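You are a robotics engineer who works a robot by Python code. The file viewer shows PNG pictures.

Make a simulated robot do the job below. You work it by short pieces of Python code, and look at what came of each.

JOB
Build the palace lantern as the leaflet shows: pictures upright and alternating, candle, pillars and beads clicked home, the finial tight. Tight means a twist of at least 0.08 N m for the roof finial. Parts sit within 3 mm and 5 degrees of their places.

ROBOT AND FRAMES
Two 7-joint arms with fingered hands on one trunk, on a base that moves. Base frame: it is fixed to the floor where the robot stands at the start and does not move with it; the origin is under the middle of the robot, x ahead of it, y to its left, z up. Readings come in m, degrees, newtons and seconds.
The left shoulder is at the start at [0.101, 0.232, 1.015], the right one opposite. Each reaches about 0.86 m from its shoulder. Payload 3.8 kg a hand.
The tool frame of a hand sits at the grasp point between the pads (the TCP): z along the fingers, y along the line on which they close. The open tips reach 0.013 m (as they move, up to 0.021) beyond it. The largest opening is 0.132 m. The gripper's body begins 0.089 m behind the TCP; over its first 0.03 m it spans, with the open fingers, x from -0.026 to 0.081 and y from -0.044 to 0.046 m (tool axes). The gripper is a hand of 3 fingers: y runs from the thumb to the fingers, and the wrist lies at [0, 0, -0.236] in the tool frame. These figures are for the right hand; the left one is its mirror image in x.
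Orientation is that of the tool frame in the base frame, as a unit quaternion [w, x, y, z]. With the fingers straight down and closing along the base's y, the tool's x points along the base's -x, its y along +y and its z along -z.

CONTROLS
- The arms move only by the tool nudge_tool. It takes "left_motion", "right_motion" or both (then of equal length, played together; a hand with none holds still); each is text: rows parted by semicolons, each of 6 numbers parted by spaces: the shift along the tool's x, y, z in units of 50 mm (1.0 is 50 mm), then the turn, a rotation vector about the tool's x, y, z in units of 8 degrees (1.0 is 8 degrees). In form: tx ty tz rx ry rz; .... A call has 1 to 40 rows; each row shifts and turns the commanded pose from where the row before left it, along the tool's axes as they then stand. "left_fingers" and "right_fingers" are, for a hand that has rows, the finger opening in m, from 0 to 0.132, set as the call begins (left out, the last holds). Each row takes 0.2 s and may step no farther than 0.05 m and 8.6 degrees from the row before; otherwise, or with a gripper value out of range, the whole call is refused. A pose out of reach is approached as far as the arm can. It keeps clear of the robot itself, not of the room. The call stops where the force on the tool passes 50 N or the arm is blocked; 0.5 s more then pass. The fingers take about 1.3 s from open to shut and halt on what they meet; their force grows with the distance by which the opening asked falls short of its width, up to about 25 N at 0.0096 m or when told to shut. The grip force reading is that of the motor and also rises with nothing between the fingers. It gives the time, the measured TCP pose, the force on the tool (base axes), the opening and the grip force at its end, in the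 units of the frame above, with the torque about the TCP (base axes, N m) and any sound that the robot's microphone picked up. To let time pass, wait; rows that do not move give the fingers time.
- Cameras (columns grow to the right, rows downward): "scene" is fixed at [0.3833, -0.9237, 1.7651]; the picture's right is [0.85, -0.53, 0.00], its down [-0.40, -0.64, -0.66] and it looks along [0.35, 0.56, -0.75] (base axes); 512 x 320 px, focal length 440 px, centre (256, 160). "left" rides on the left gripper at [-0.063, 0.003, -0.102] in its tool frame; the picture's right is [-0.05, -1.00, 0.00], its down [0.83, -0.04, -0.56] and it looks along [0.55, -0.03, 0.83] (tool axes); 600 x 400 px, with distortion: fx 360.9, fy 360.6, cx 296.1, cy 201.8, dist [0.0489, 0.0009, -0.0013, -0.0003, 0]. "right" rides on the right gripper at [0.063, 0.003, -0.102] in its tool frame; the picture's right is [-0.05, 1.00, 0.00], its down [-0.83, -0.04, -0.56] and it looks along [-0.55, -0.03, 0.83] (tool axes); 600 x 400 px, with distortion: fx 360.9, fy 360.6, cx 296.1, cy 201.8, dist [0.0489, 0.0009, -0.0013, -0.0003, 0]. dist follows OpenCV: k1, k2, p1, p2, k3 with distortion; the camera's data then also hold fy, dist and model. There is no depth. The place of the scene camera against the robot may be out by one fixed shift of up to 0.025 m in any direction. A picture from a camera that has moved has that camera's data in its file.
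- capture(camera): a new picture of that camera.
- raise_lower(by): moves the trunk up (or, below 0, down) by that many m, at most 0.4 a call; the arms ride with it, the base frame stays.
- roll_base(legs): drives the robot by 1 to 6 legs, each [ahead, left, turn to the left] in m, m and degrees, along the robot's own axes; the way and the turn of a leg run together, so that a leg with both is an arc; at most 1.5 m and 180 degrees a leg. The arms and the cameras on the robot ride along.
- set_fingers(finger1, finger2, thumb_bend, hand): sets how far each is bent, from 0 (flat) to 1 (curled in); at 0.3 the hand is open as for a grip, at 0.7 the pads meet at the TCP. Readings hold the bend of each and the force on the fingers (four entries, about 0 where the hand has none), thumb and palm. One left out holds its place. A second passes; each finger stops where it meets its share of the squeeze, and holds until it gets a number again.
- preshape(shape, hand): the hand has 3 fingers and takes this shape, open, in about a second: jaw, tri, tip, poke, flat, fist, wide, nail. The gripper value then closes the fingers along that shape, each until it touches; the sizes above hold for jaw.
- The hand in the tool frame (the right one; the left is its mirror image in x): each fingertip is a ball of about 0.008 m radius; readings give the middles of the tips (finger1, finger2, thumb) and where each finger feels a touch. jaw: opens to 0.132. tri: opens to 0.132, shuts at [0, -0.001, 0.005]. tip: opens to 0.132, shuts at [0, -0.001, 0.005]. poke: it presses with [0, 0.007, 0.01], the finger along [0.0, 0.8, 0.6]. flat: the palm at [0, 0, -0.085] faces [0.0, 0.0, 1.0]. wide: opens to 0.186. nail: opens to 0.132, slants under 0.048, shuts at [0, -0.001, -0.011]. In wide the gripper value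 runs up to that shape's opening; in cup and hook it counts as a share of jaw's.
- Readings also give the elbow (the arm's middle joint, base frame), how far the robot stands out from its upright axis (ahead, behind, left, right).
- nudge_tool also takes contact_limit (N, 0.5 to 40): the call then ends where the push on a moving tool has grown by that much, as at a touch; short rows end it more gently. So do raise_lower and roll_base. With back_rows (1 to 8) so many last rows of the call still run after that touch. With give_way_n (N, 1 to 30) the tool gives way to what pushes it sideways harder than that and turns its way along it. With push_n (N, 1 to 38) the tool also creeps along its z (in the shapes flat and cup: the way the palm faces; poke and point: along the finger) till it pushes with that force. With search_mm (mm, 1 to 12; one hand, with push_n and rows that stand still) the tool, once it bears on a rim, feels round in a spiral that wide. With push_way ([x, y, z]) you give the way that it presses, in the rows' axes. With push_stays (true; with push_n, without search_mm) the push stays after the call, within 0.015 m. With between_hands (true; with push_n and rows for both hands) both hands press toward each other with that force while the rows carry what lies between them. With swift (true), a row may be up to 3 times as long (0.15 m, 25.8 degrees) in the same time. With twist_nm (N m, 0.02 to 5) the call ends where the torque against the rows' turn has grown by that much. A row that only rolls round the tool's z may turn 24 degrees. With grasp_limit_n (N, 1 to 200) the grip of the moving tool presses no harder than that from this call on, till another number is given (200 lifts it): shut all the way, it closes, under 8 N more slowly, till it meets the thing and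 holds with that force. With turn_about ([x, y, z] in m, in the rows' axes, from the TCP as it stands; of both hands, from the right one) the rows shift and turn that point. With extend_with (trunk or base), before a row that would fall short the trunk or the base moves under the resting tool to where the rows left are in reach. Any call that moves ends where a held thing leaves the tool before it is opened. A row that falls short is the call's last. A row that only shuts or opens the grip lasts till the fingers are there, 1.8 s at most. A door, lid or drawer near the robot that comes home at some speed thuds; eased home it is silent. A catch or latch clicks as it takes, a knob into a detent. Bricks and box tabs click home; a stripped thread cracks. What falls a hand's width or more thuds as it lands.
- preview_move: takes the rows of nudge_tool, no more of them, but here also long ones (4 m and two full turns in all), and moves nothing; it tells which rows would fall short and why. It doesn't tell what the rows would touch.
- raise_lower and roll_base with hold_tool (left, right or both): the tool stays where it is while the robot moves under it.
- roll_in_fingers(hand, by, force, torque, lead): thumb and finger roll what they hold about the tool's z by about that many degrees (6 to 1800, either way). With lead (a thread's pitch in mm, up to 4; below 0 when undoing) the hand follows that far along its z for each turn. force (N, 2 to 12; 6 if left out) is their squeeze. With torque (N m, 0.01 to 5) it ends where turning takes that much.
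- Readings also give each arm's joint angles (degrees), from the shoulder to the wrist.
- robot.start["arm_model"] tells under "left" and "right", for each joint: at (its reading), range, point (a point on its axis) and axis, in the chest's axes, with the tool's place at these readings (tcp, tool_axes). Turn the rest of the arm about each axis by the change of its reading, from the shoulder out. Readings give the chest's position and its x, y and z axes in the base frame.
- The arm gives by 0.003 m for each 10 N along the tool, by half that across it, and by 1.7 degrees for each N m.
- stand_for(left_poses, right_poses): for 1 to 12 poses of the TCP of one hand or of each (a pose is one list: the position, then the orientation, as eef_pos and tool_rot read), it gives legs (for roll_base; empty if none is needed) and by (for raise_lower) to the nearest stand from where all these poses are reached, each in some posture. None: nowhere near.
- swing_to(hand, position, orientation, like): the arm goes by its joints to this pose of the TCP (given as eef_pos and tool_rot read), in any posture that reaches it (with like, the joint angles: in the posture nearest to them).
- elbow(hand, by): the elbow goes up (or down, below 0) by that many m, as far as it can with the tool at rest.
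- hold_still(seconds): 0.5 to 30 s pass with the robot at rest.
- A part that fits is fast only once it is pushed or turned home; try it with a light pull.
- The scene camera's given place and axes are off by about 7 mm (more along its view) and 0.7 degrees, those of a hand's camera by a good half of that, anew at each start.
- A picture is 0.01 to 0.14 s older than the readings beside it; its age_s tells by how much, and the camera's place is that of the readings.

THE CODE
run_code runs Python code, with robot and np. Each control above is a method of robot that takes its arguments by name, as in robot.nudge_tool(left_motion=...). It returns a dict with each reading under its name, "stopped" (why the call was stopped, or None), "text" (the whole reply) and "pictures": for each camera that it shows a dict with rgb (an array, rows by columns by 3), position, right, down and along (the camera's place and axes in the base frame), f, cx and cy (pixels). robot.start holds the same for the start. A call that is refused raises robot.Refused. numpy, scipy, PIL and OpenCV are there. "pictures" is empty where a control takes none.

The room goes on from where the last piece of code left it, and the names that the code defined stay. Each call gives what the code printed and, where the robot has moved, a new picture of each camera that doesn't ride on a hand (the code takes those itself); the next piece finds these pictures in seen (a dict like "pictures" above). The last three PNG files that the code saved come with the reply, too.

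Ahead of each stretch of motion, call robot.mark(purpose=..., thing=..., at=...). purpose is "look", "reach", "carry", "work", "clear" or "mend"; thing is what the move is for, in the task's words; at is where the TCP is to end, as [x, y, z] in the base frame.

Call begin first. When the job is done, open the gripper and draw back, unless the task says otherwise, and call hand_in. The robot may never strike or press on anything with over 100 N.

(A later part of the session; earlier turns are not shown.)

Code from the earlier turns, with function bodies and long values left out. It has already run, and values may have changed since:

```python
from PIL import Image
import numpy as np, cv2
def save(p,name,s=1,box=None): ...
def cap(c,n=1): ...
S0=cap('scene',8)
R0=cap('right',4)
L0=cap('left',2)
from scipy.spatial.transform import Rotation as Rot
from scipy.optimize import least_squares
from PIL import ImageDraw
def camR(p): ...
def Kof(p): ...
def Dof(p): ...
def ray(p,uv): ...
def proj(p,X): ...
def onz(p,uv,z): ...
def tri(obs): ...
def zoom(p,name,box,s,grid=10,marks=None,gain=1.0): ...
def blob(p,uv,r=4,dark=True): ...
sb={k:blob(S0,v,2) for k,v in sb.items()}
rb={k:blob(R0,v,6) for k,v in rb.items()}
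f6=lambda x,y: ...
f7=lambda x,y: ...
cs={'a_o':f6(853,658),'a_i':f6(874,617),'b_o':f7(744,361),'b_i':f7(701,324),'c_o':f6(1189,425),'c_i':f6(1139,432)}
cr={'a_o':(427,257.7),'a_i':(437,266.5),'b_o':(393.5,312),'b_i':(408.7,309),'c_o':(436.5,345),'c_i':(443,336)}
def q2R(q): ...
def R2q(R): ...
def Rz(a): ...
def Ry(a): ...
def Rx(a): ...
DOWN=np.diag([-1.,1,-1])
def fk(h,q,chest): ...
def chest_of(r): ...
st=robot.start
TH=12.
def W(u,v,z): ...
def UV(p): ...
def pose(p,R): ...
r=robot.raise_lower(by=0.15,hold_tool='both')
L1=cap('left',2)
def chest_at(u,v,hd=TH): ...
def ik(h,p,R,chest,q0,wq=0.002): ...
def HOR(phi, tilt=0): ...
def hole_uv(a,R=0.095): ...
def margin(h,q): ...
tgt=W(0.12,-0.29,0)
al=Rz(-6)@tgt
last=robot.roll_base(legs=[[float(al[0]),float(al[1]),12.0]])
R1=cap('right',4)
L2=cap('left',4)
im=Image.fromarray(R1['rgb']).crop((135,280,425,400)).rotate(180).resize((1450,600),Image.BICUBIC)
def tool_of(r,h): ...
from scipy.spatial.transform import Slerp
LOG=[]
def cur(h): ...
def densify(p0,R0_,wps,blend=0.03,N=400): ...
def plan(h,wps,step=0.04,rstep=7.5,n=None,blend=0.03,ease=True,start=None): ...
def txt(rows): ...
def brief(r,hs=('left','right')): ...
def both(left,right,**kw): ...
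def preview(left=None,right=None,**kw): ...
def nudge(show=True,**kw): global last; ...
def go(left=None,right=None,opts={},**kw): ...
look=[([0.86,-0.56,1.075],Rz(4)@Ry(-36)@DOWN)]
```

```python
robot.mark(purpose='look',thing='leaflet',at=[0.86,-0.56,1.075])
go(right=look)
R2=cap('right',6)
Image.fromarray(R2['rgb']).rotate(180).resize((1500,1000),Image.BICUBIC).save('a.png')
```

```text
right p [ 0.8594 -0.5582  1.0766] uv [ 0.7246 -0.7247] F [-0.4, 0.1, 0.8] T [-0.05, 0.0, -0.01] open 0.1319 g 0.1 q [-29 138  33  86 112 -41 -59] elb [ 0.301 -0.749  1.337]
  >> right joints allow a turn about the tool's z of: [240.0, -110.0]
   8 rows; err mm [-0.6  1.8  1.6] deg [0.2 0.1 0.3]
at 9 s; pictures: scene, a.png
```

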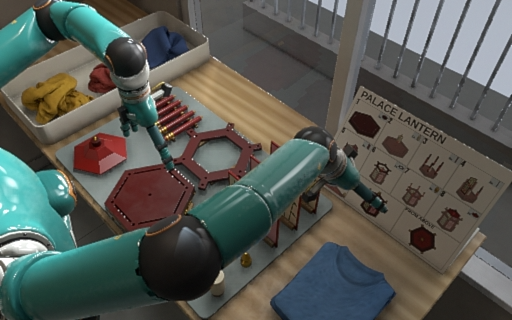

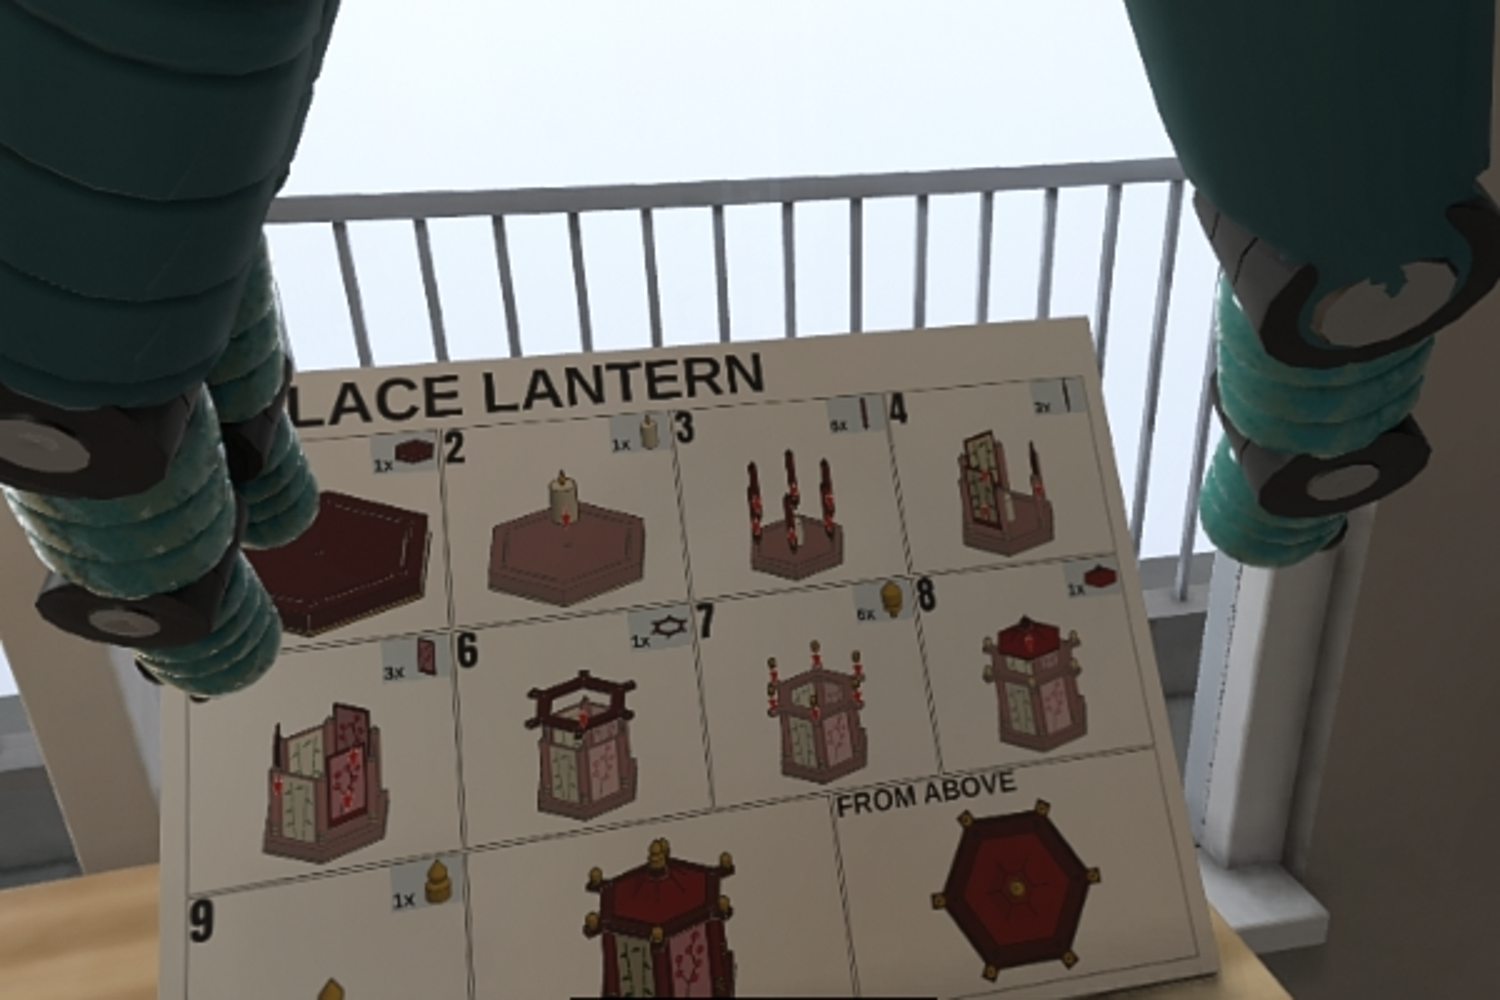

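```python
R2=cap('right',16)
Rr={'rgb':R2['rgb'][::-1,::-1]}
zoom(Rr,'a.png',(270,148,370,238),13,0,gain=1.6)
zoom(Rr,'b.png',(90,260,290,400),7,0,gain=1.6)
zoom(Rr,'c.png',(290,145,460,320),7,0,gain=1.6)
```

```text
at 9 s; pictures: a.png, b.png, c.png
```

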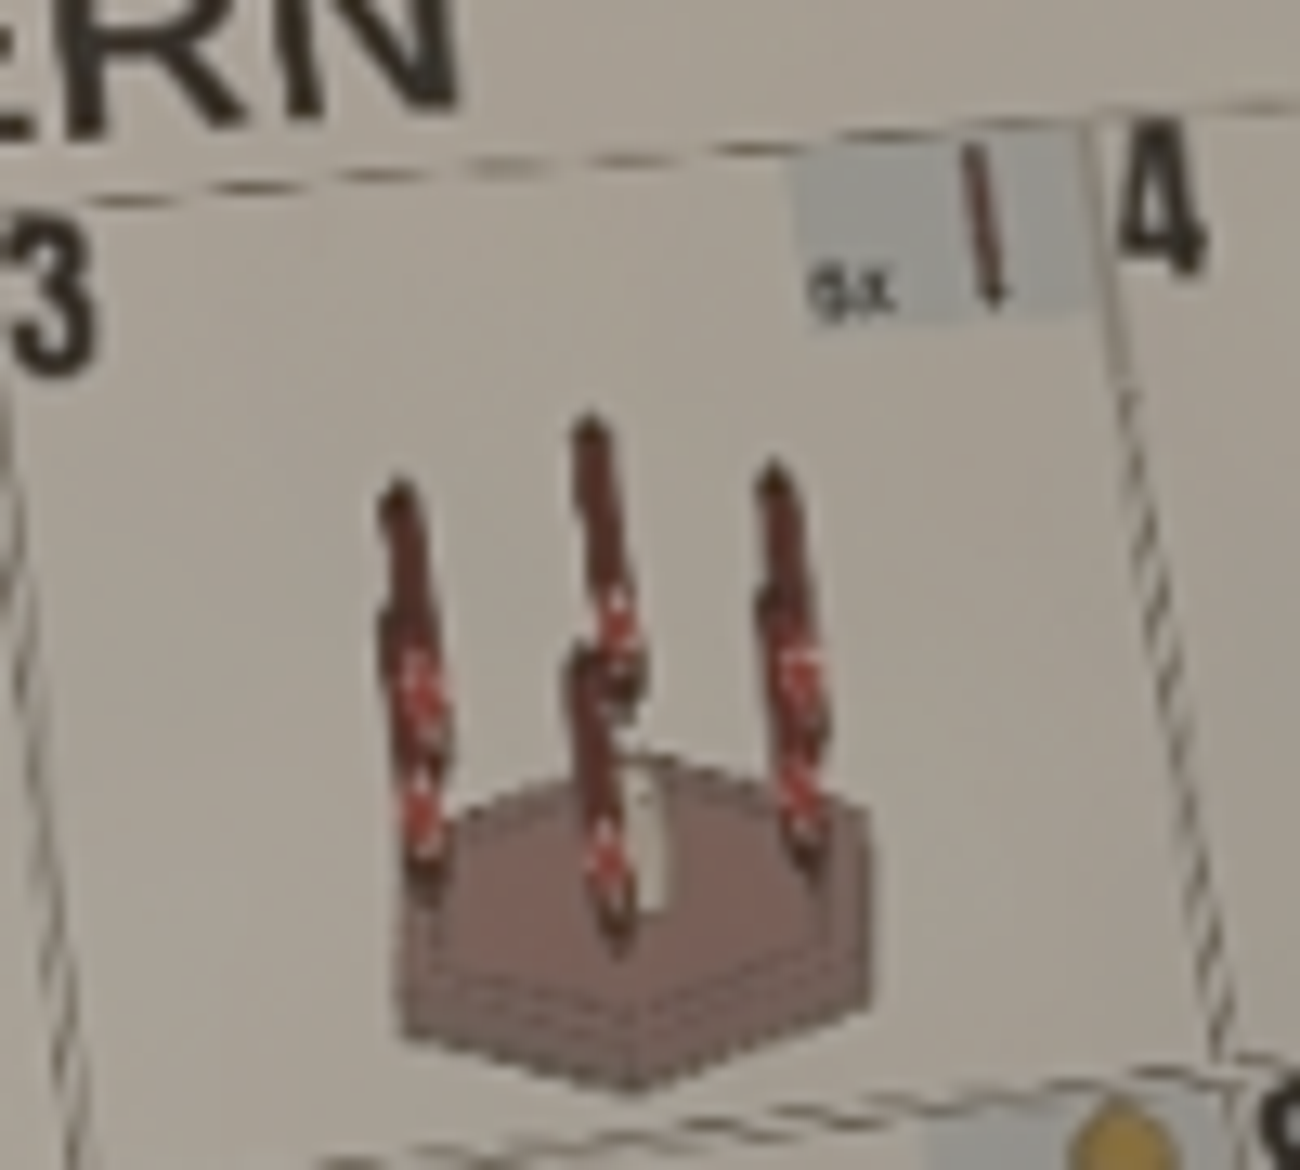

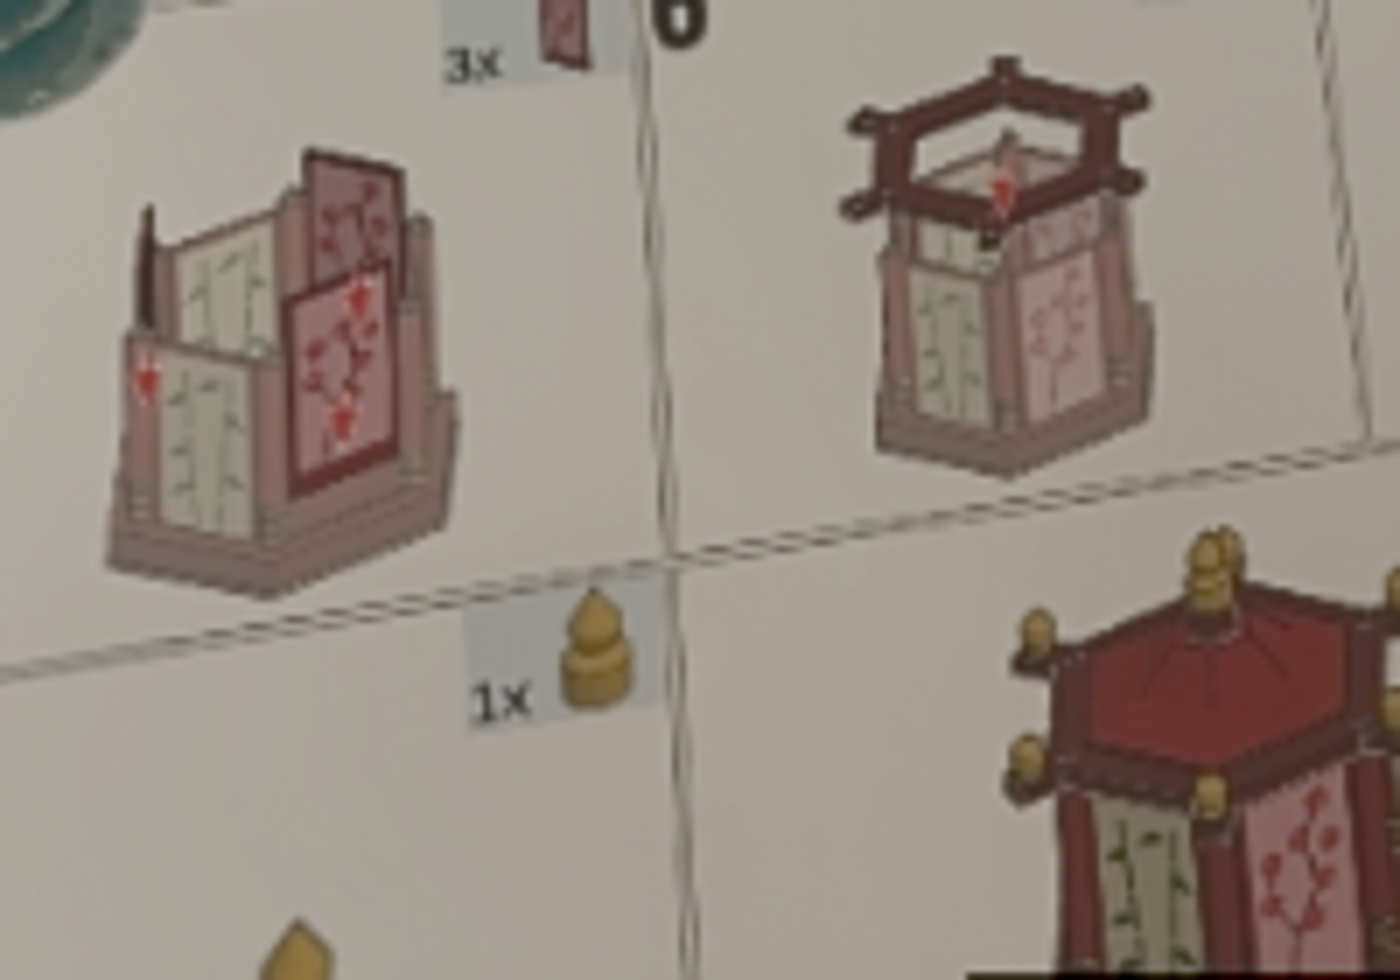

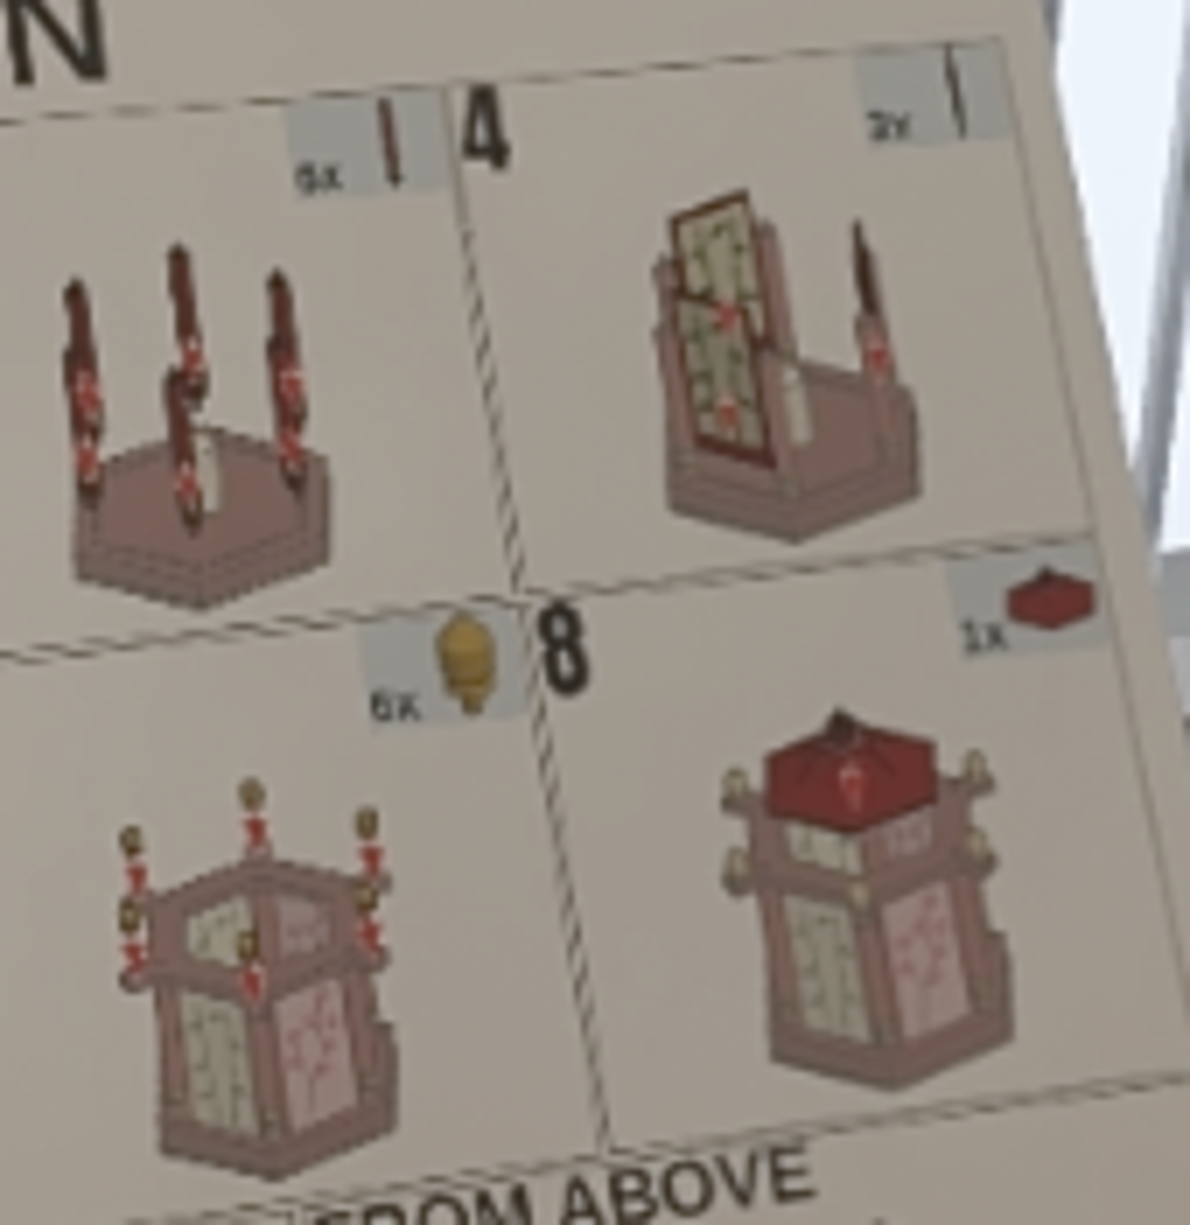

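```python
ch=chest_of(last)
qa=np.array(last['right_joint angles'])
for yaw in (0,60,90):
  for seed in ([80,70,-75,135,85,-80,-60],[60,85,-50,135,85,-80,-60]):
    Rc=Rz(TH+yaw)@DOWN
    qb,e,ea=ik('right',np.array([0.551,-0.487,0.99]),Rc,ch,seed); print(yaw,qb.round(0),e,UV(fk('right',qb,ch)[2][3]))
    qc,e,ea=ik('right',np.array([0.551,-0.487,0.85]),Rc,ch,qb); print('   low',qc.round(0),e,UV(fk('right',qc,ch)[2][3]))
    print('   ',[UV(fk('right',qa+(qb-qa)*t,ch)[0]).round(2).tolist() for t in (0.2,0.4,0.6,0.8)])
preview(right=[([0.68,-0.52,1.05],Rz(TH+40)@Ry(-12)@DOWN),([0.551,-0.487,0.98],Rz(TH+70)@DOWN),([0.551,-0.487,0.85],Rz(TH+70)@DOWN),([0.551,-0.487,0.94],Rz(TH+70)@DOWN),([0.516,-0.18,0.94],Rz(TH+70)@DOWN),([0.516,-0.18,0.87],Rz(TH+70)@DOWN)])
```

```text
0 [ 91. 101. -65. 137. 106. -84. -31.] 0.003827916469103988 [ 0.2609 -0.8312  1.2477]
   low [ 74.  92. -76. 137.  80. -70. -25.] 0.0039081206187060215 [ 0.2934 -0.8306  1.1919]
    [[0.65, -0.77, 1.09], [0.58, -0.77, 1.06], [0.53, -0.71, 1.02], [0.49, -0.64, 1.0]]
0 [ 71.  98. -42. 137. 105. -89. -30.] 0.003974475712106113 [ 0.266  -0.8357  1.2218]
   low [ 56.  89. -53. 136.  80. -78. -26.] 0.0035317276074279848 [ 0.2825 -0.8371  1.1551]
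    [[0.65, -0.76, 1.08], [0.58, -0.75, 1.05], [0.53, -0.7, 1.02], [0.48, -0.64, 1.0]]
60 [ 90. 100. -64. 137. 106. -85. -91.] 0.006068879438408532 [ 0.2611 -0.8315  1.2463]
   low [ 73.  92. -74. 137.  80. -71. -85.] 0.0038790586121322844 [ 0.2926 -0.8311  1.1897]
    [[0.65, -0.77, 1.09], [0.58, -0.76, 1.06], [0.53, -0.71, 1.02], [0.49, -0.64, 1.0]]
60 [ 69.  97. -39. 137. 105. -90. -89.] 0.004638255088990944 [ 0.2668 -0.8362  1.2178]
   low [ 54.  88. -51. 136.  80. -79. -87.] 0.003500897115609487 [ 0.2811 -0.8376  1.15  ]
    [[0.65, -0.76, 1.08], [0.58, -0.75, 1.05], [0.53, -0.7, 1.02], [0.48, -0.64, 1.0]]
90 [  89.  100.  -63.  137.  106.  -85. -121.] 0.00869925277820252 [ 0.2612 -0.8316  1.2456]
   low [  72.   92.  -73.  137.   80.  -71. -115.] 0.00386422015642302 [ 0.2922 -0.8314  1.1886]
    [[0.65, -0.77, 1.09], [0.58, -0.76, 1.06], [0.53, -0.71, 1.02], [0.49, -0.64, 1.0]]
90 [  68.   97.  -38.  136.  105.  -91. -119.] 0.007469357963007799 [ 0.2673 -0.8365  1.2154]
   low [  52.   88.  -49.  136.   79.  -79. -117.] 0.003484325865911236 [ 0.2803 -0.8379  1.1471]
    [[0.65, -0.76, 1.08], [0.58, -0.75, 1.05], [0.53, -0.7, 1.02], [0.48, -0.64, 1.0]]
27 rows: right hand would fall short: row 21, 22, 23, 24, 25, 26, 27 (row 21: joint 1, 2 at its end (1 is at the shoulder); short by 0.031 m and 0.0 degrees; the last pose is in reach with the trunk moved by -0.1 m; with extend_with the robot looks for a place from which the rows are in reach)
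right fingertips at the last pose, as now bent (base frame): [[0.443, -0.182, 0.862], [0.447, -0.158, 0.862], [0.593, -0.191, 0.863]]
at 9 s; pictures: scene
```

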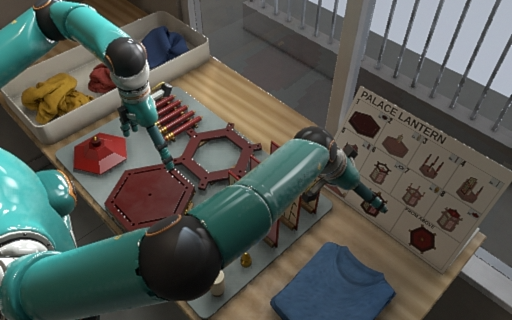

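```python
robot.mark(purpose='reach',thing='candle',at=[0.551,-0.487,0.98])
RC=Rz(TH+70)@DOWN
last=robot.swing_to(hand='right',position=[0.551,-0.487,0.98],orientation=R2q(RC),like=[85,98,-66,137,102,-83,-100])
brief(last)
R3=cap('right',4); save(R3,'a.png',2)
t,R=cur('right'); print(R.T@(R3['position']-t))
```

```text
left p [ 0.5457 -0.2334  1.0677] uv [ 0.4852 -0.3418] F [0.0, -0.8, -0.3] T [0.0, 0.0, 0.0] open 0.132 g 0.1 q [117  33 -66 100 -74  98   5] elb [ 0.482 -0.048  1.258]
right p [ 0.5518 -0.4873  0.9794] uv [ 0.4384 -0.5914] F [-0.4, -0.3, 0.0] T [-0.02, 0.02, 0.04] open 0.1319 g 0.1 q [  84  100  -60  138  104  -84 -101] elb [ 0.26  -0.832  1.24 ]
[ 0.062   0.0021 -0.1019]
at 13 s; pictures: scene, a.png
```

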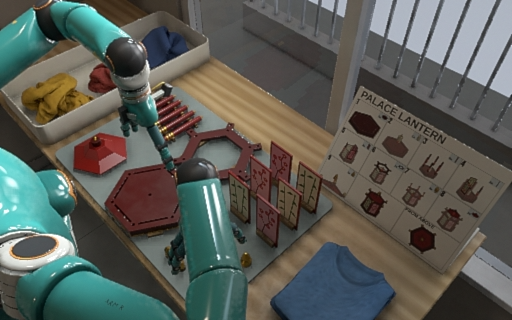

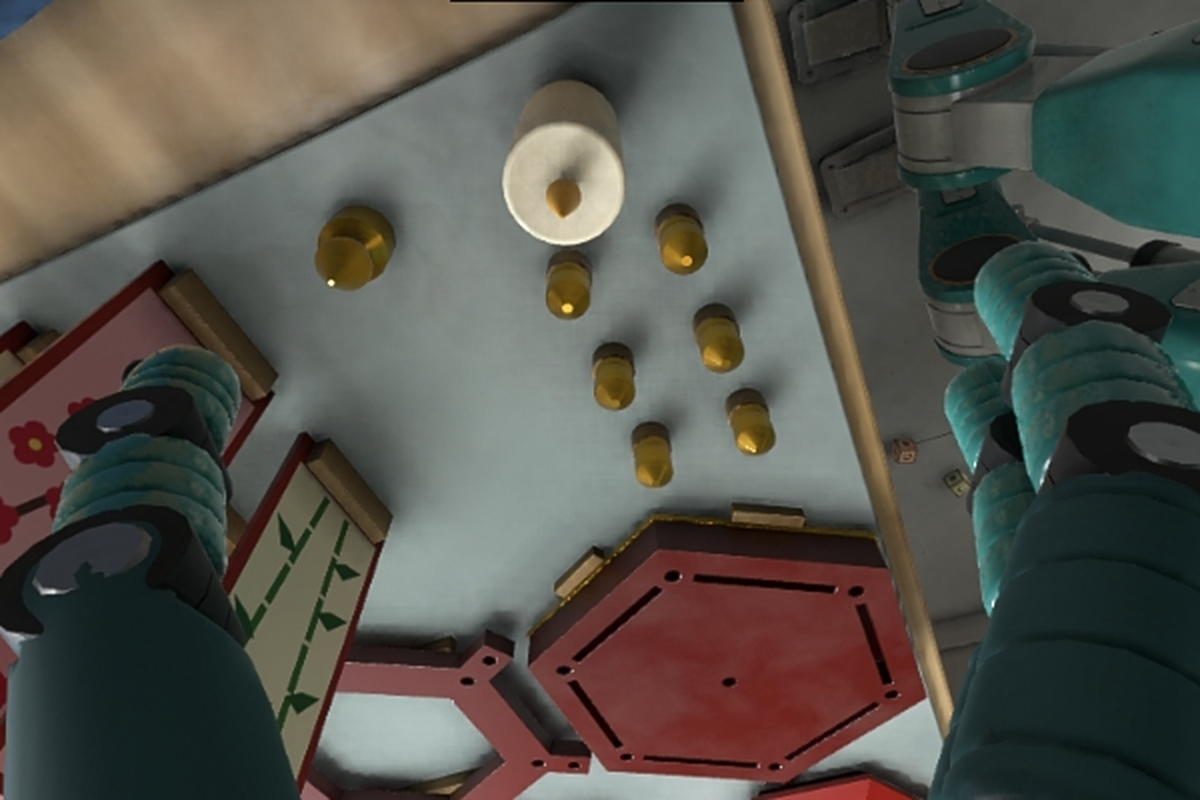

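```python
PICS={}; OBS={}
def addpic(n,p,cam): p['cam']=cam; PICS[n]=p; OBS.setdefault(n,{})
for n,p,c in [('S0',S0,'scene'),('R0',R0,'right'),('R1',R1,'right'),('R3',R3,'right'),('L2',L2,'left')]: addpic(n,p,c)
def hole(p,uv,r=7,up=6):
    a=np.asarray(p['rgb']).astype(np.float32)[...,0]
    u,v=uv
    for _ in range(2):
        w=cv2.getRectSubPix(a,(2*r+1,2*r+1),(float(u),float(v))); w=cv2.resize(w,None,fx=up,fy=up,interpolation=cv2.INTER_CUBIC)
        n=w.shape[0]; yy,xx=(np.mgrid[0:n,0:n]+.5)/up-.5-r; rr=np.hypot(xx,yy)
        bg=np.median(w[(rr>r*0.75)&(rr<r)]); lo=w[rr<r*0.5].min()
        m=(w<lo+0.62*(bg-lo)).astype(np.uint8)
        k,lab,stt,cen=cv2.connectedComponentsWithStats(m)
        j=lab[np.unravel_index(np.argmin(np.where(rr<r*0.5,w,1e9)),w.shape)]
        pts=np.argwhere(lab==j)[:,::-1].astype(np.int32); hull=cv2.convexHull(pts); M=cv2.moments(hull)
        u+=(M['m10']/M['m00']+.5)/up-.5-r; v+=(M['m01']/M['m00']+.5)/up-.5-r
    return np.array([u,v])
def sheet(items,name,r=12,s=7,cols=8):
    n=len(items); w=(2*r+1)*s; im=Image.new('RGB',(w*min(cols,n),w*((n+cols-1)//cols))); d=ImageDraw.Draw(im)
    for i,(p,uv,lab) in enumerate(items):
        a=cv2.getRectSubPix(np.asarray(p['rgb']),(2*r+1,2*r+1),(float(uv[0]),float(uv[1]))); a=(255*(a/255.)**0.7).astype(np.uint8)
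        x,y=(i%cols)*w,(i//cols)*w; im.paste(Image.fromarray(a).resize((w,w),Image.BICUBIC),(x,y))
        d.line([(x+w/2-4,y+w/2),(x+w/2+4,y+w/2)],fill=(0,255,0)); d.line([(x+w/2,y+w/2-4),(x+w/2,y+w/2+4)],fill=(0,255,0)); d.text((x+2,y+2),lab,fill=(255,255,0))
    im.save(name)
def addholes(n,dct,r):
    for k,uv in dct.items(): OBS[n][k]=hole(PICS[n],uv,r)
for k,v in sb.items(): OBS['S0'][k]=v
for k,v in cs.items(): OBS['S0'][k]=blob(S0,v,2)
for k,v in {'d_i':f6(1007,331),'d_o':f6(1024,303),'e_o':f6(786,341),'f_i':f6(741,503),'f_o':f6(690,514)}.items(): OBS['S0'][k]=blob(S0,v,2)
addholes('R0',rb,7); addholes('R0',cr,5)
addholes('R3',{'c':(364.3,340.7),'r':(336.3,287.7),'nr':(428,295.3),'nl':(445.7,346.7),'l':(387.5,383),'fl':(313,378.3),'fr':(281.7,335),'a_o':(244.3,330),'a_i':(233.3,340.3),'f_i':(269.3,381.3),'f_o':(287,382)},6)
addholes('L2',{'c':(211,31.7),'l':(89.5,22.5),'r':(327.7,38.7),'nl':(167.3,125),'nr':(269.3,130.7)},9)
addholes('R1',{'a_o':(591,143.7)},7)
sheet([(PICS[n],uv,n+' '+k) for n in OBS if n!='S0' for k,uv in OBS[n].items()],'a.png')
zoom(L2,'b.png',(365,30,600,145),6)
zoom(R3,'c.png',(145,30,405,255),5)
```

```text
at 13 s; pictures: a.png, b.png, c.png
```

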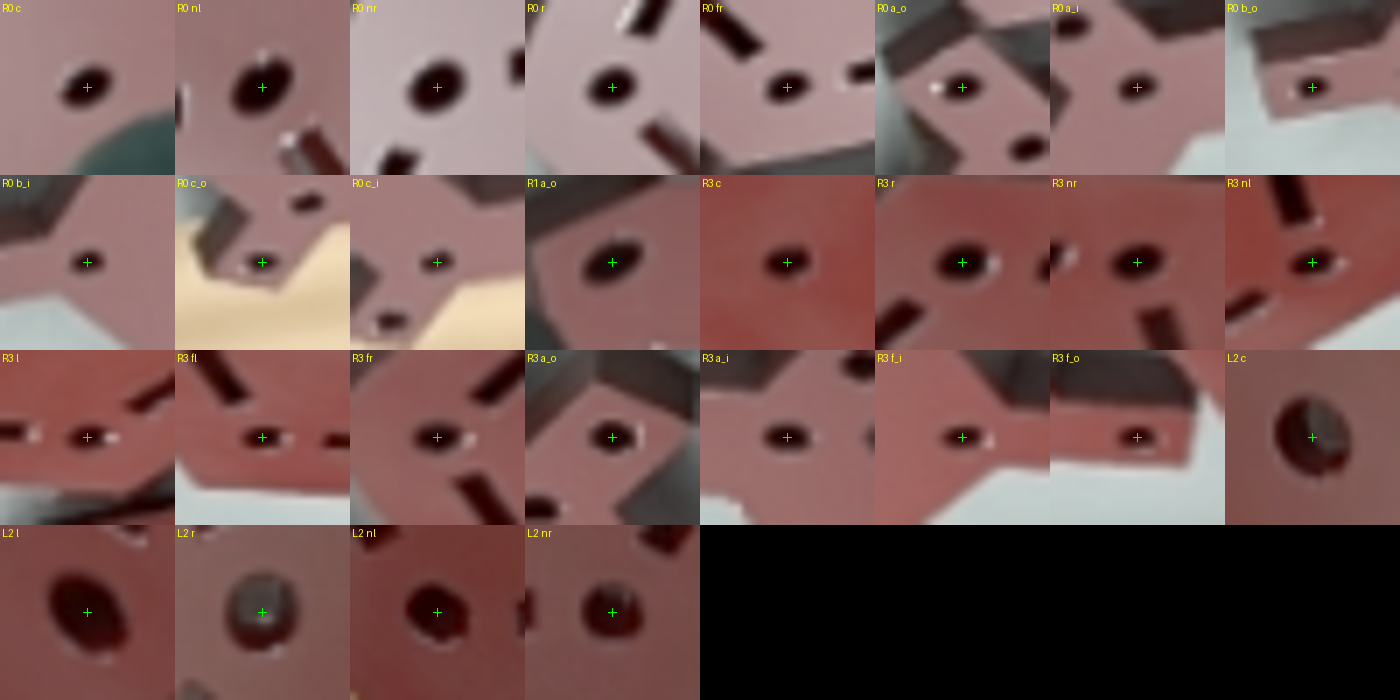

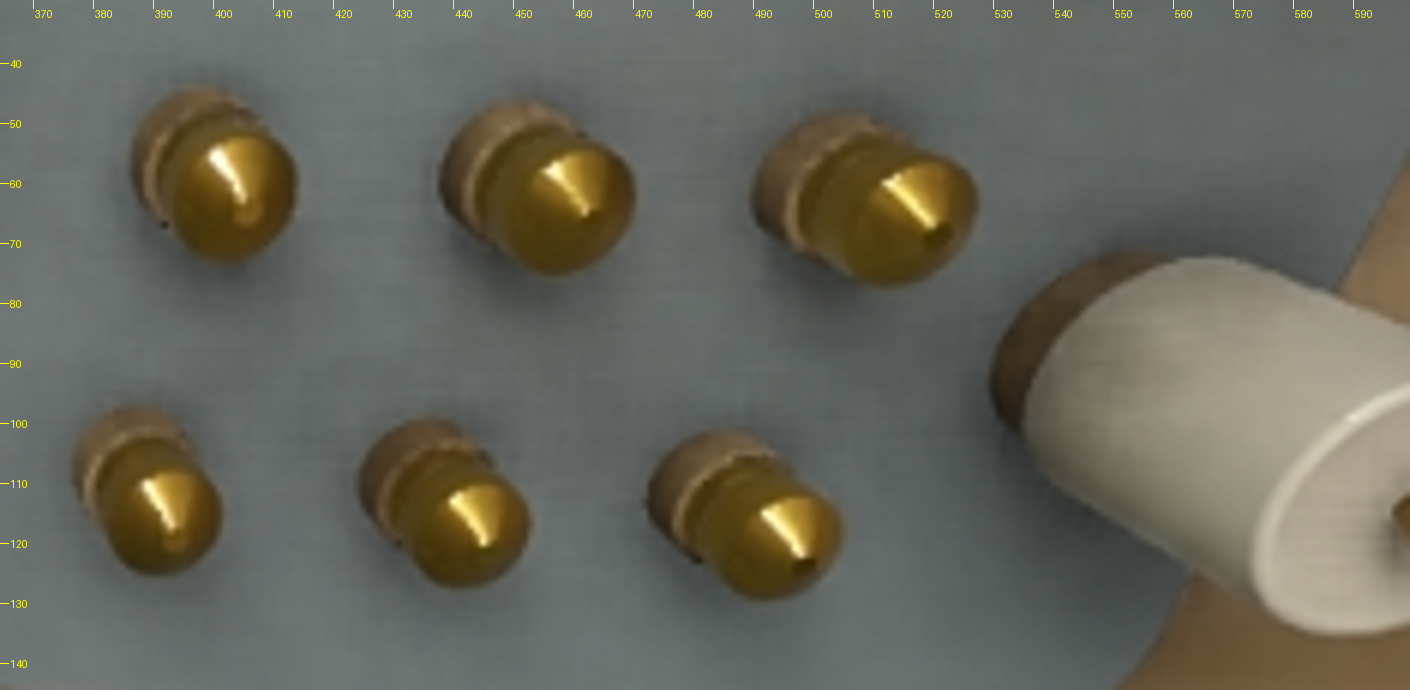

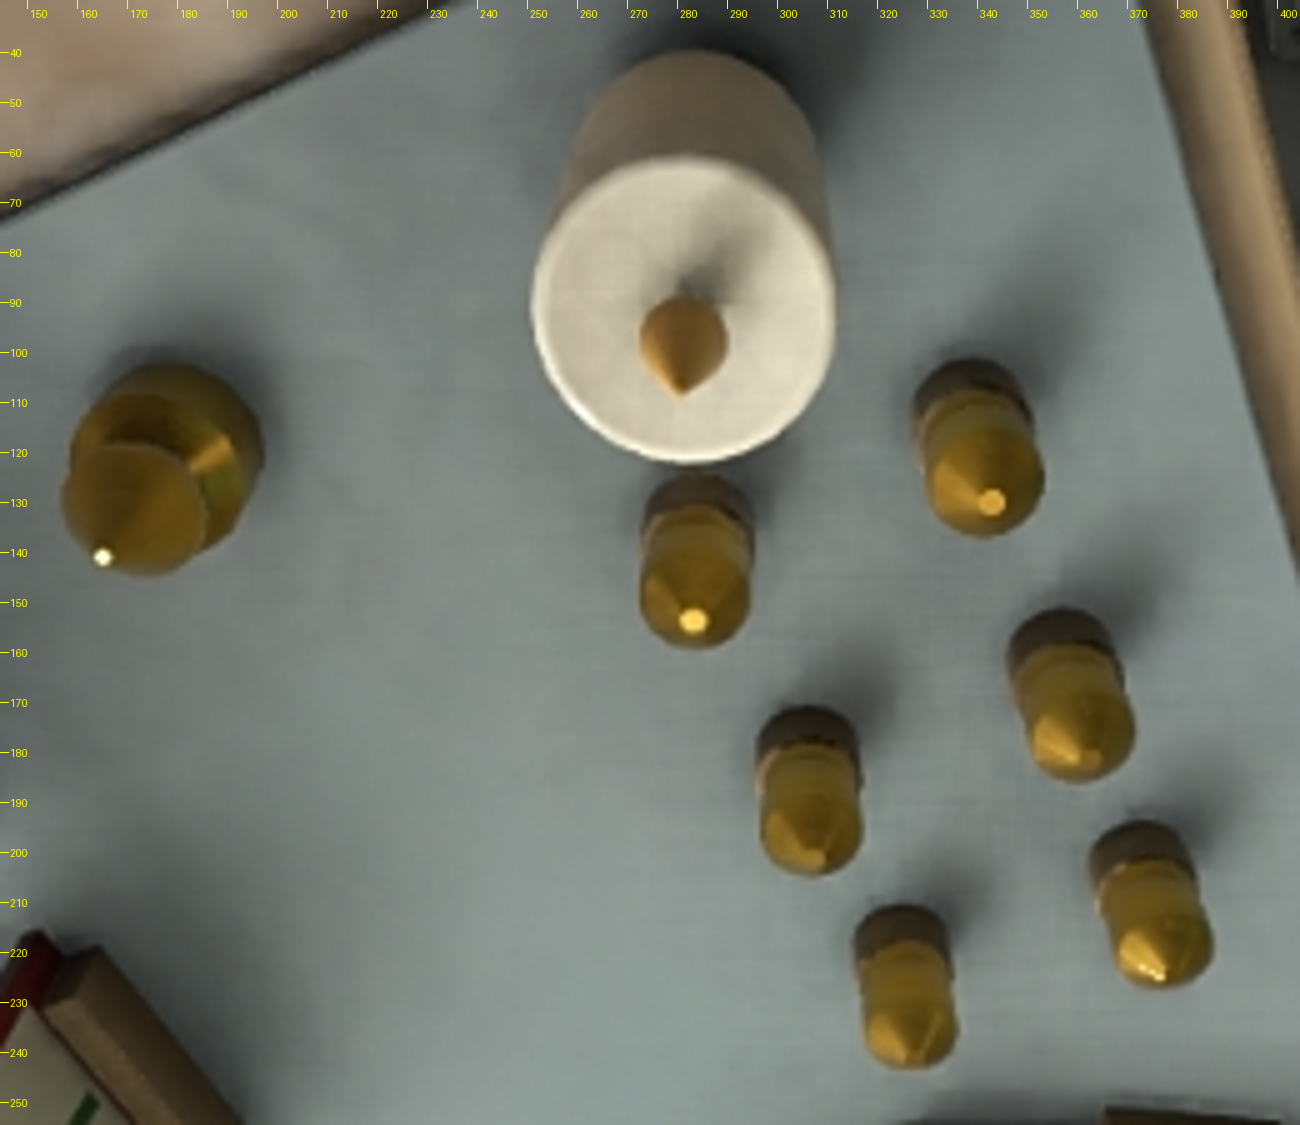

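```python
OBS['R0'].update(bn1=(331.5,167.5),bn2=(291,177.2),bn3=(252,186.5),bf1=(339.7,201),bf2=(301.3,209.7),bf3=(264.5,217.8),fin=(247.7,269.8),flame=(208.7,245),ctop=(212.8,230.2))
OBS['L2'].update(bf1=(405.8,65),bf2=(463.2,66.5),bf3=(520.7,68.3),bn1=(393.5,119.7),bn2=(446,121.5),bn3=(498.5,123.3))
OBS['R3'].update(bn3=(342.9,129.9),bf3=(283.1,153.7),bn2=(362.3,181.1),bf2=(307.3,201.3),bn1=(377.7,224.5),bf1=(327.5,241.5),fin=(164.9,140.9),flame=(280.7,108.7),ctop=(281.3,91.7))
OBS['R1'].update(fin=blob(R1,(379.3,106.7),3,False),bf3=blob(R1,(436.3,22.2),4,False))
OBS['S0'].update(ctop=f7(530,1058))
CORR={'scene':np.zeros(6),'left':np.zeros(6),'right':np.zeros(6)}
def fixed(p,x=None,e=None):
    x=CORR[p['cam']] if x is None else x
    if e is not None: x=x+e
    R=camR(p); q=dict(p); q['position']=np.array(p['position'])+R@x[:3]; Rn=R@Rot.from_rotvec(x[3:]).as_matrix()
    q['right'],q['down'],q['along']=Rn.T; return q
PTS={}; EPS={}
def fastproj(pos,R,p,X):
    c=(X-pos)@R; x=c[:,0]/c[:,2]; y=c[:,1]/c[:,2]; k1,k2,p1,p2,k3=Dof(p); r2=x*x+y*y; g=1+k1*r2+k2*r2*r2
    return np.c_[(x*g+2*p1*x*y+p2*(r2+2*x*x))*p['f']+p['cx'],(y*g+p1*(r2+2*y*y)+2*p2*x*y)*p.get('fy',p['f'])+p['cy']]
HEX=['fr','fl','l','nl','nr','r']
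EXTRA=[]
def BA(verbose=True,sp=0.0004,sr=0.0008):
    cnt={}
    for n in OBS:
        for k in OBS[n]: cnt.setdefault(k,[]).append(n)
    ks=[k for k in cnt if len(cnt[k])>=2]; ns=[n for n in OBS if OBS[n]]
    X0=np.array([PTS[k] if k in PTS else tri([(fixed(PICS[n]),OBS[n][k]) for n in cnt[k]])[0] for k in ks])
    cams=['scene','left','right']; ki={k:i for i,k in enumerate(ks)}
    pre={n:(np.array(PICS[n]['position']),camR(PICS[n]),[ki[k] for k in OBS[n] if k in ki],np.array([OBS[n][k] for k in OBS[n] if k in ki],float)) for n in ns}
    def unpack(x): return x[:18].reshape(3,6),x[18:18+6*len(ns)].reshape(-1,6),x[18+6*len(ns):].reshape(-1,3)
    def f(x,det=False):
        C,E,X=unpack(x); out=[];D={}
        for i,n in enumerate(ns):
            pos,R,idx,uv=pre[n]; c=C[cams.index(PICS[n]['cam'])]+E[i]
            d=fastproj(pos+R@c[:3],R@Rot.from_rotvec(c[3:]).as_matrix(),PICS[n],X[idx])-uv; D[n]=d; out.append(d.ravel()/0.35)
        out+= [C[0,:3]/0.015,C[0,3:]/0.012,C[1:,:3].ravel()/0.003,C[1:,3:].ravel()/0.006,E[:,:3].ravel()/sp,E[:,3:].ravel()/sr]
        H=X[[ki[k] for k in HEX]]; c=X[ki['c']]
        out+= [(H[:,2]-c[2])/0.0002,(H.mean(0)-c)[:2]/0.0001]
        d=H[:,:2]-c[:2]; zc=(d[:,0]+1j*d[:,1])*np.exp(-1j*np.pi/3*np.arange(6)); zc=zc-zc.mean(); out+=[zc.real/0.0001,zc.imag/0.0001]
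        for g in ([k for k in ks if k[:2] in('bn','bf')],[k for k in ks if k[1:] in ('_i','_o')]):
            z=X[[ki[k] for k in g],2]; out.append((z-z.mean())/0.0003)
        for fn in EXTRA: out.append(fn(C,X,ki))
        return D if det else np.concatenate(out)
    x0=np.r_[np.concatenate([CORR[c] for c in cams]),np.zeros(6*len(ns)),X0.ravel()]
    s=least_squares(f,x0,loss='soft_l1',f_scale=2.0,x_scale=0.001)
    C,E,X=unpack(s.x); cov=np.linalg.inv(s.jac.T@s.jac); sd=np.sqrt(np.diag(cov)); Cs,_,Xs=unpack(sd)
    for i,c in enumerate(cams): CORR[c]=C[i]
    for i,n in enumerate(ns): EPS[n]=E[i]
    for k in ks: PTS[k]=X[ki[k]]
    if verbose:
        for i,c in enumerate(cams): print(c,(C[i,:3]*1000).round(1),np.degrees(C[i,3:]).round(2),'sd',(Cs[i,:3]*1000).round(1),np.degrees(Cs[i,3:]).round(2))
        D=f(s.x,True); print({n:(round(float(np.sqrt((D[n]**2).mean())),2),round(float(np.abs(D[n]).max()),1),(EPS[n][:3]*1000).round(1).tolist()) for n in ns})
        if verbose>1:
            for k in ks: print(k,PTS[k],UV(PTS[k])[:2],(Xs[ki[k]]*1000).round(1))
BA(2)
```

```text
scene [ 6.6 -8.5 -3.5] [ 0.14  0.27 -0.1 ] sd [4.5 5.4 4.4] [0.24 0.23 0.18]
left [-0.7 -1.   5.5] [-0.03 -0.08 -0.08] sd [1.4 2.  2.7] [0.25 0.17 0.15]
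right [-0.7 -0.7 -8.2] [-0.48  0.27  0.27] sd [0.8 1.8 2.6] [0.1  0.11 0.12]
{'S0': (0.1, 0.2, [0.0, -0.0, -0.0]), 'R0': (0.1, 0.2, [0.1, -0.1, 0.0]), 'R1': (0.18, 0.2, [-0.1, -0.1, 0.2]), 'R3': (0.21, 1.1, [-0.0, 0.2, -0.4]), 'L2': (0.19, 0.6, [-0.0, -0.0, 0.1])}
c [ 0.5333 -0.1619  0.8237] [ 0.488  -0.2693] [0.8 0.9 3.1]
nl [ 0.4385 -0.1313  0.8236] [ 0.4017 -0.2196] [0.9 1.  3.1]
nr [ 0.4595 -0.2287  0.8237] [ 0.4019 -0.3193] [0.7 0.8 3.1]
r [ 0.5543 -0.2594  0.8237] [ 0.4882 -0.3689] [0.7 0.7 3.1]
fr [ 0.6281 -0.1925  0.8237] [ 0.5744 -0.3189] [0.8 0.9 3.1]
fl [ 0.6072 -0.0951  0.8237] [ 0.5742 -0.2193] [1.  1.  3.1]
l [ 0.5125 -0.0645  0.8237] [ 0.4878 -0.1697] [1.  1.1 3.1]
a_o [ 0.6722 -0.1995  0.8157] [ 0.616  -0.3349] [0.9 1.1 3.2]
a_i [ 0.6907 -0.1831  0.8156] [ 0.6376 -0.3227] [1.  1.1 3.2]
b_o [ 0.7905 -0.2379  0.8156] [ 0.7238 -0.3971] [1.4 1.2 3.2]
b_i [ 0.7853 -0.2135  0.8156] [ 0.7237 -0.3721] [1.4 1.2 3.2]
c_o [ 0.8825 -0.1544  0.8156] [ 0.8311 -0.3345] [1.8 1.4 3.2]
c_i [ 0.8591 -0.1467  0.8156] [ 0.8098 -0.3221] [1.7 1.4 3.2]
f_i [ 0.6698 -0.0854  0.8156] [ 0.6374 -0.2228] [1.1 1.6 3.2]
f_o [ 0.6461 -0.0778  0.8156] [ 0.6158 -0.2104] [1.1 1.6 3.2]
ctop [ 0.5616 -0.4871  0.8677] [ 0.4481 -0.5932] [0.6 0.7 3.2]
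bn1 [ 0.5048 -0.3414  0.8309] [ 0.4228 -0.4389] [0.6 0.7 3.1]
bn2 [ 0.5152 -0.3903  0.8309] [ 0.4228 -0.4888] [0.6 0.6 3.1]
bn3 [ 0.5257 -0.4387  0.831 ] [ 0.423  -0.5384] [0.6 0.6 3.1]
bf1 [ 0.553  -0.331   0.8311] [ 0.4721 -0.4388] [0.6 0.7 3.1]
bf2 [ 0.5638 -0.3797  0.8311] [ 0.4726 -0.4887] [0.6 0.6 3.1]
bf3 [ 0.5743 -0.4282  0.831 ] [ 0.4727 -0.5383] [0.6 0.6 3.1]
fin [ 0.6563 -0.4599  0.8407] [ 0.5464 -0.5863] [0.7 0.7 3.2]
flame [ 0.5613 -0.4865  0.8951] [ 0.4479 -0.5926] [0.6 0.7 3.1]
at 13 s; pictures: none, as the robot has not moved
```

```python
MOUNT={'right':np.array([0.0617,0.0031,-0.1026]),'left':np.array([-0.0624,0.0014,-0.101])}
MR={'right':Rot.from_rotvec([-25.8,-27.26,90.03],degrees=True).as_matrix(),'left':Rot.from_rotvec([-25.8,27.3,-90.07],degrees=True).as_matrix()}
def toolcam(h,p,x=None):
    q=dict(p); q['position']=MOUNT[h]; q['right'],q['down'],q['along']=MR[h].T; q['cam']=h; return fixed(q,x)
def ball_outline(pc,c,r,n=40):
    d=np.array(c)-pc['position']; L=np.linalg.norm(d); d/=L; a=np.cross(d,[0,0,1.]); a/=np.linalg.norm(a); b=np.cross(d,a)
    t=np.linspace(0,2*np.pi,n); s=r/L
    return proj(pc,pc['position']+np.sqrt(1-s*s)*d+s*(np.outer(np.cos(t),a)+np.outer(np.sin(t),b)))
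def overlay(p,curves,name,box,s,gain=1.3):
    zoom(p,name,box,s,10,gain=gain); im=Image.open(name); d=ImageDraw.Draw(im)
    for c,col in curves:
        pts=[((u-box[0]+.5)*s,(v-box[1]+.5)*s) for u,v in c]
        if len(pts)==1: x,y=pts[0]; d.line([(x-5,y),(x+5,y)],fill=col); d.line([(x,y-5),(x,y+5)],fill=col)
        else: d.line(pts,fill=col)
    im.save(name); return im
ims=[]
for h,p,boxes in [('right',R3,[(40,160,140,240),(460,110,560,230)]),('left',L1,[(10,100,110,230),(490,155,590,235)])]:
    cv=[]
    for x,col in [(np.zeros(6),(255,0,0)),(CORR[h],(255,255,0))]:
        cv+=[(ball_outline(toolcam(h,p,x),c,0.008),col) for c in last[h+'_fingertips']]
    im=Image.new('RGB',(1400,910))
    for i,b in enumerate(boxes): im.paste(overlay(p,cv,'t.png',b,7),(700*i,0))
    im.save('a.png' if h=='right' else 'b.png')
import os; os.remove('t.png')
```

```text
at 13 s; pictures: a.png, b.png
```

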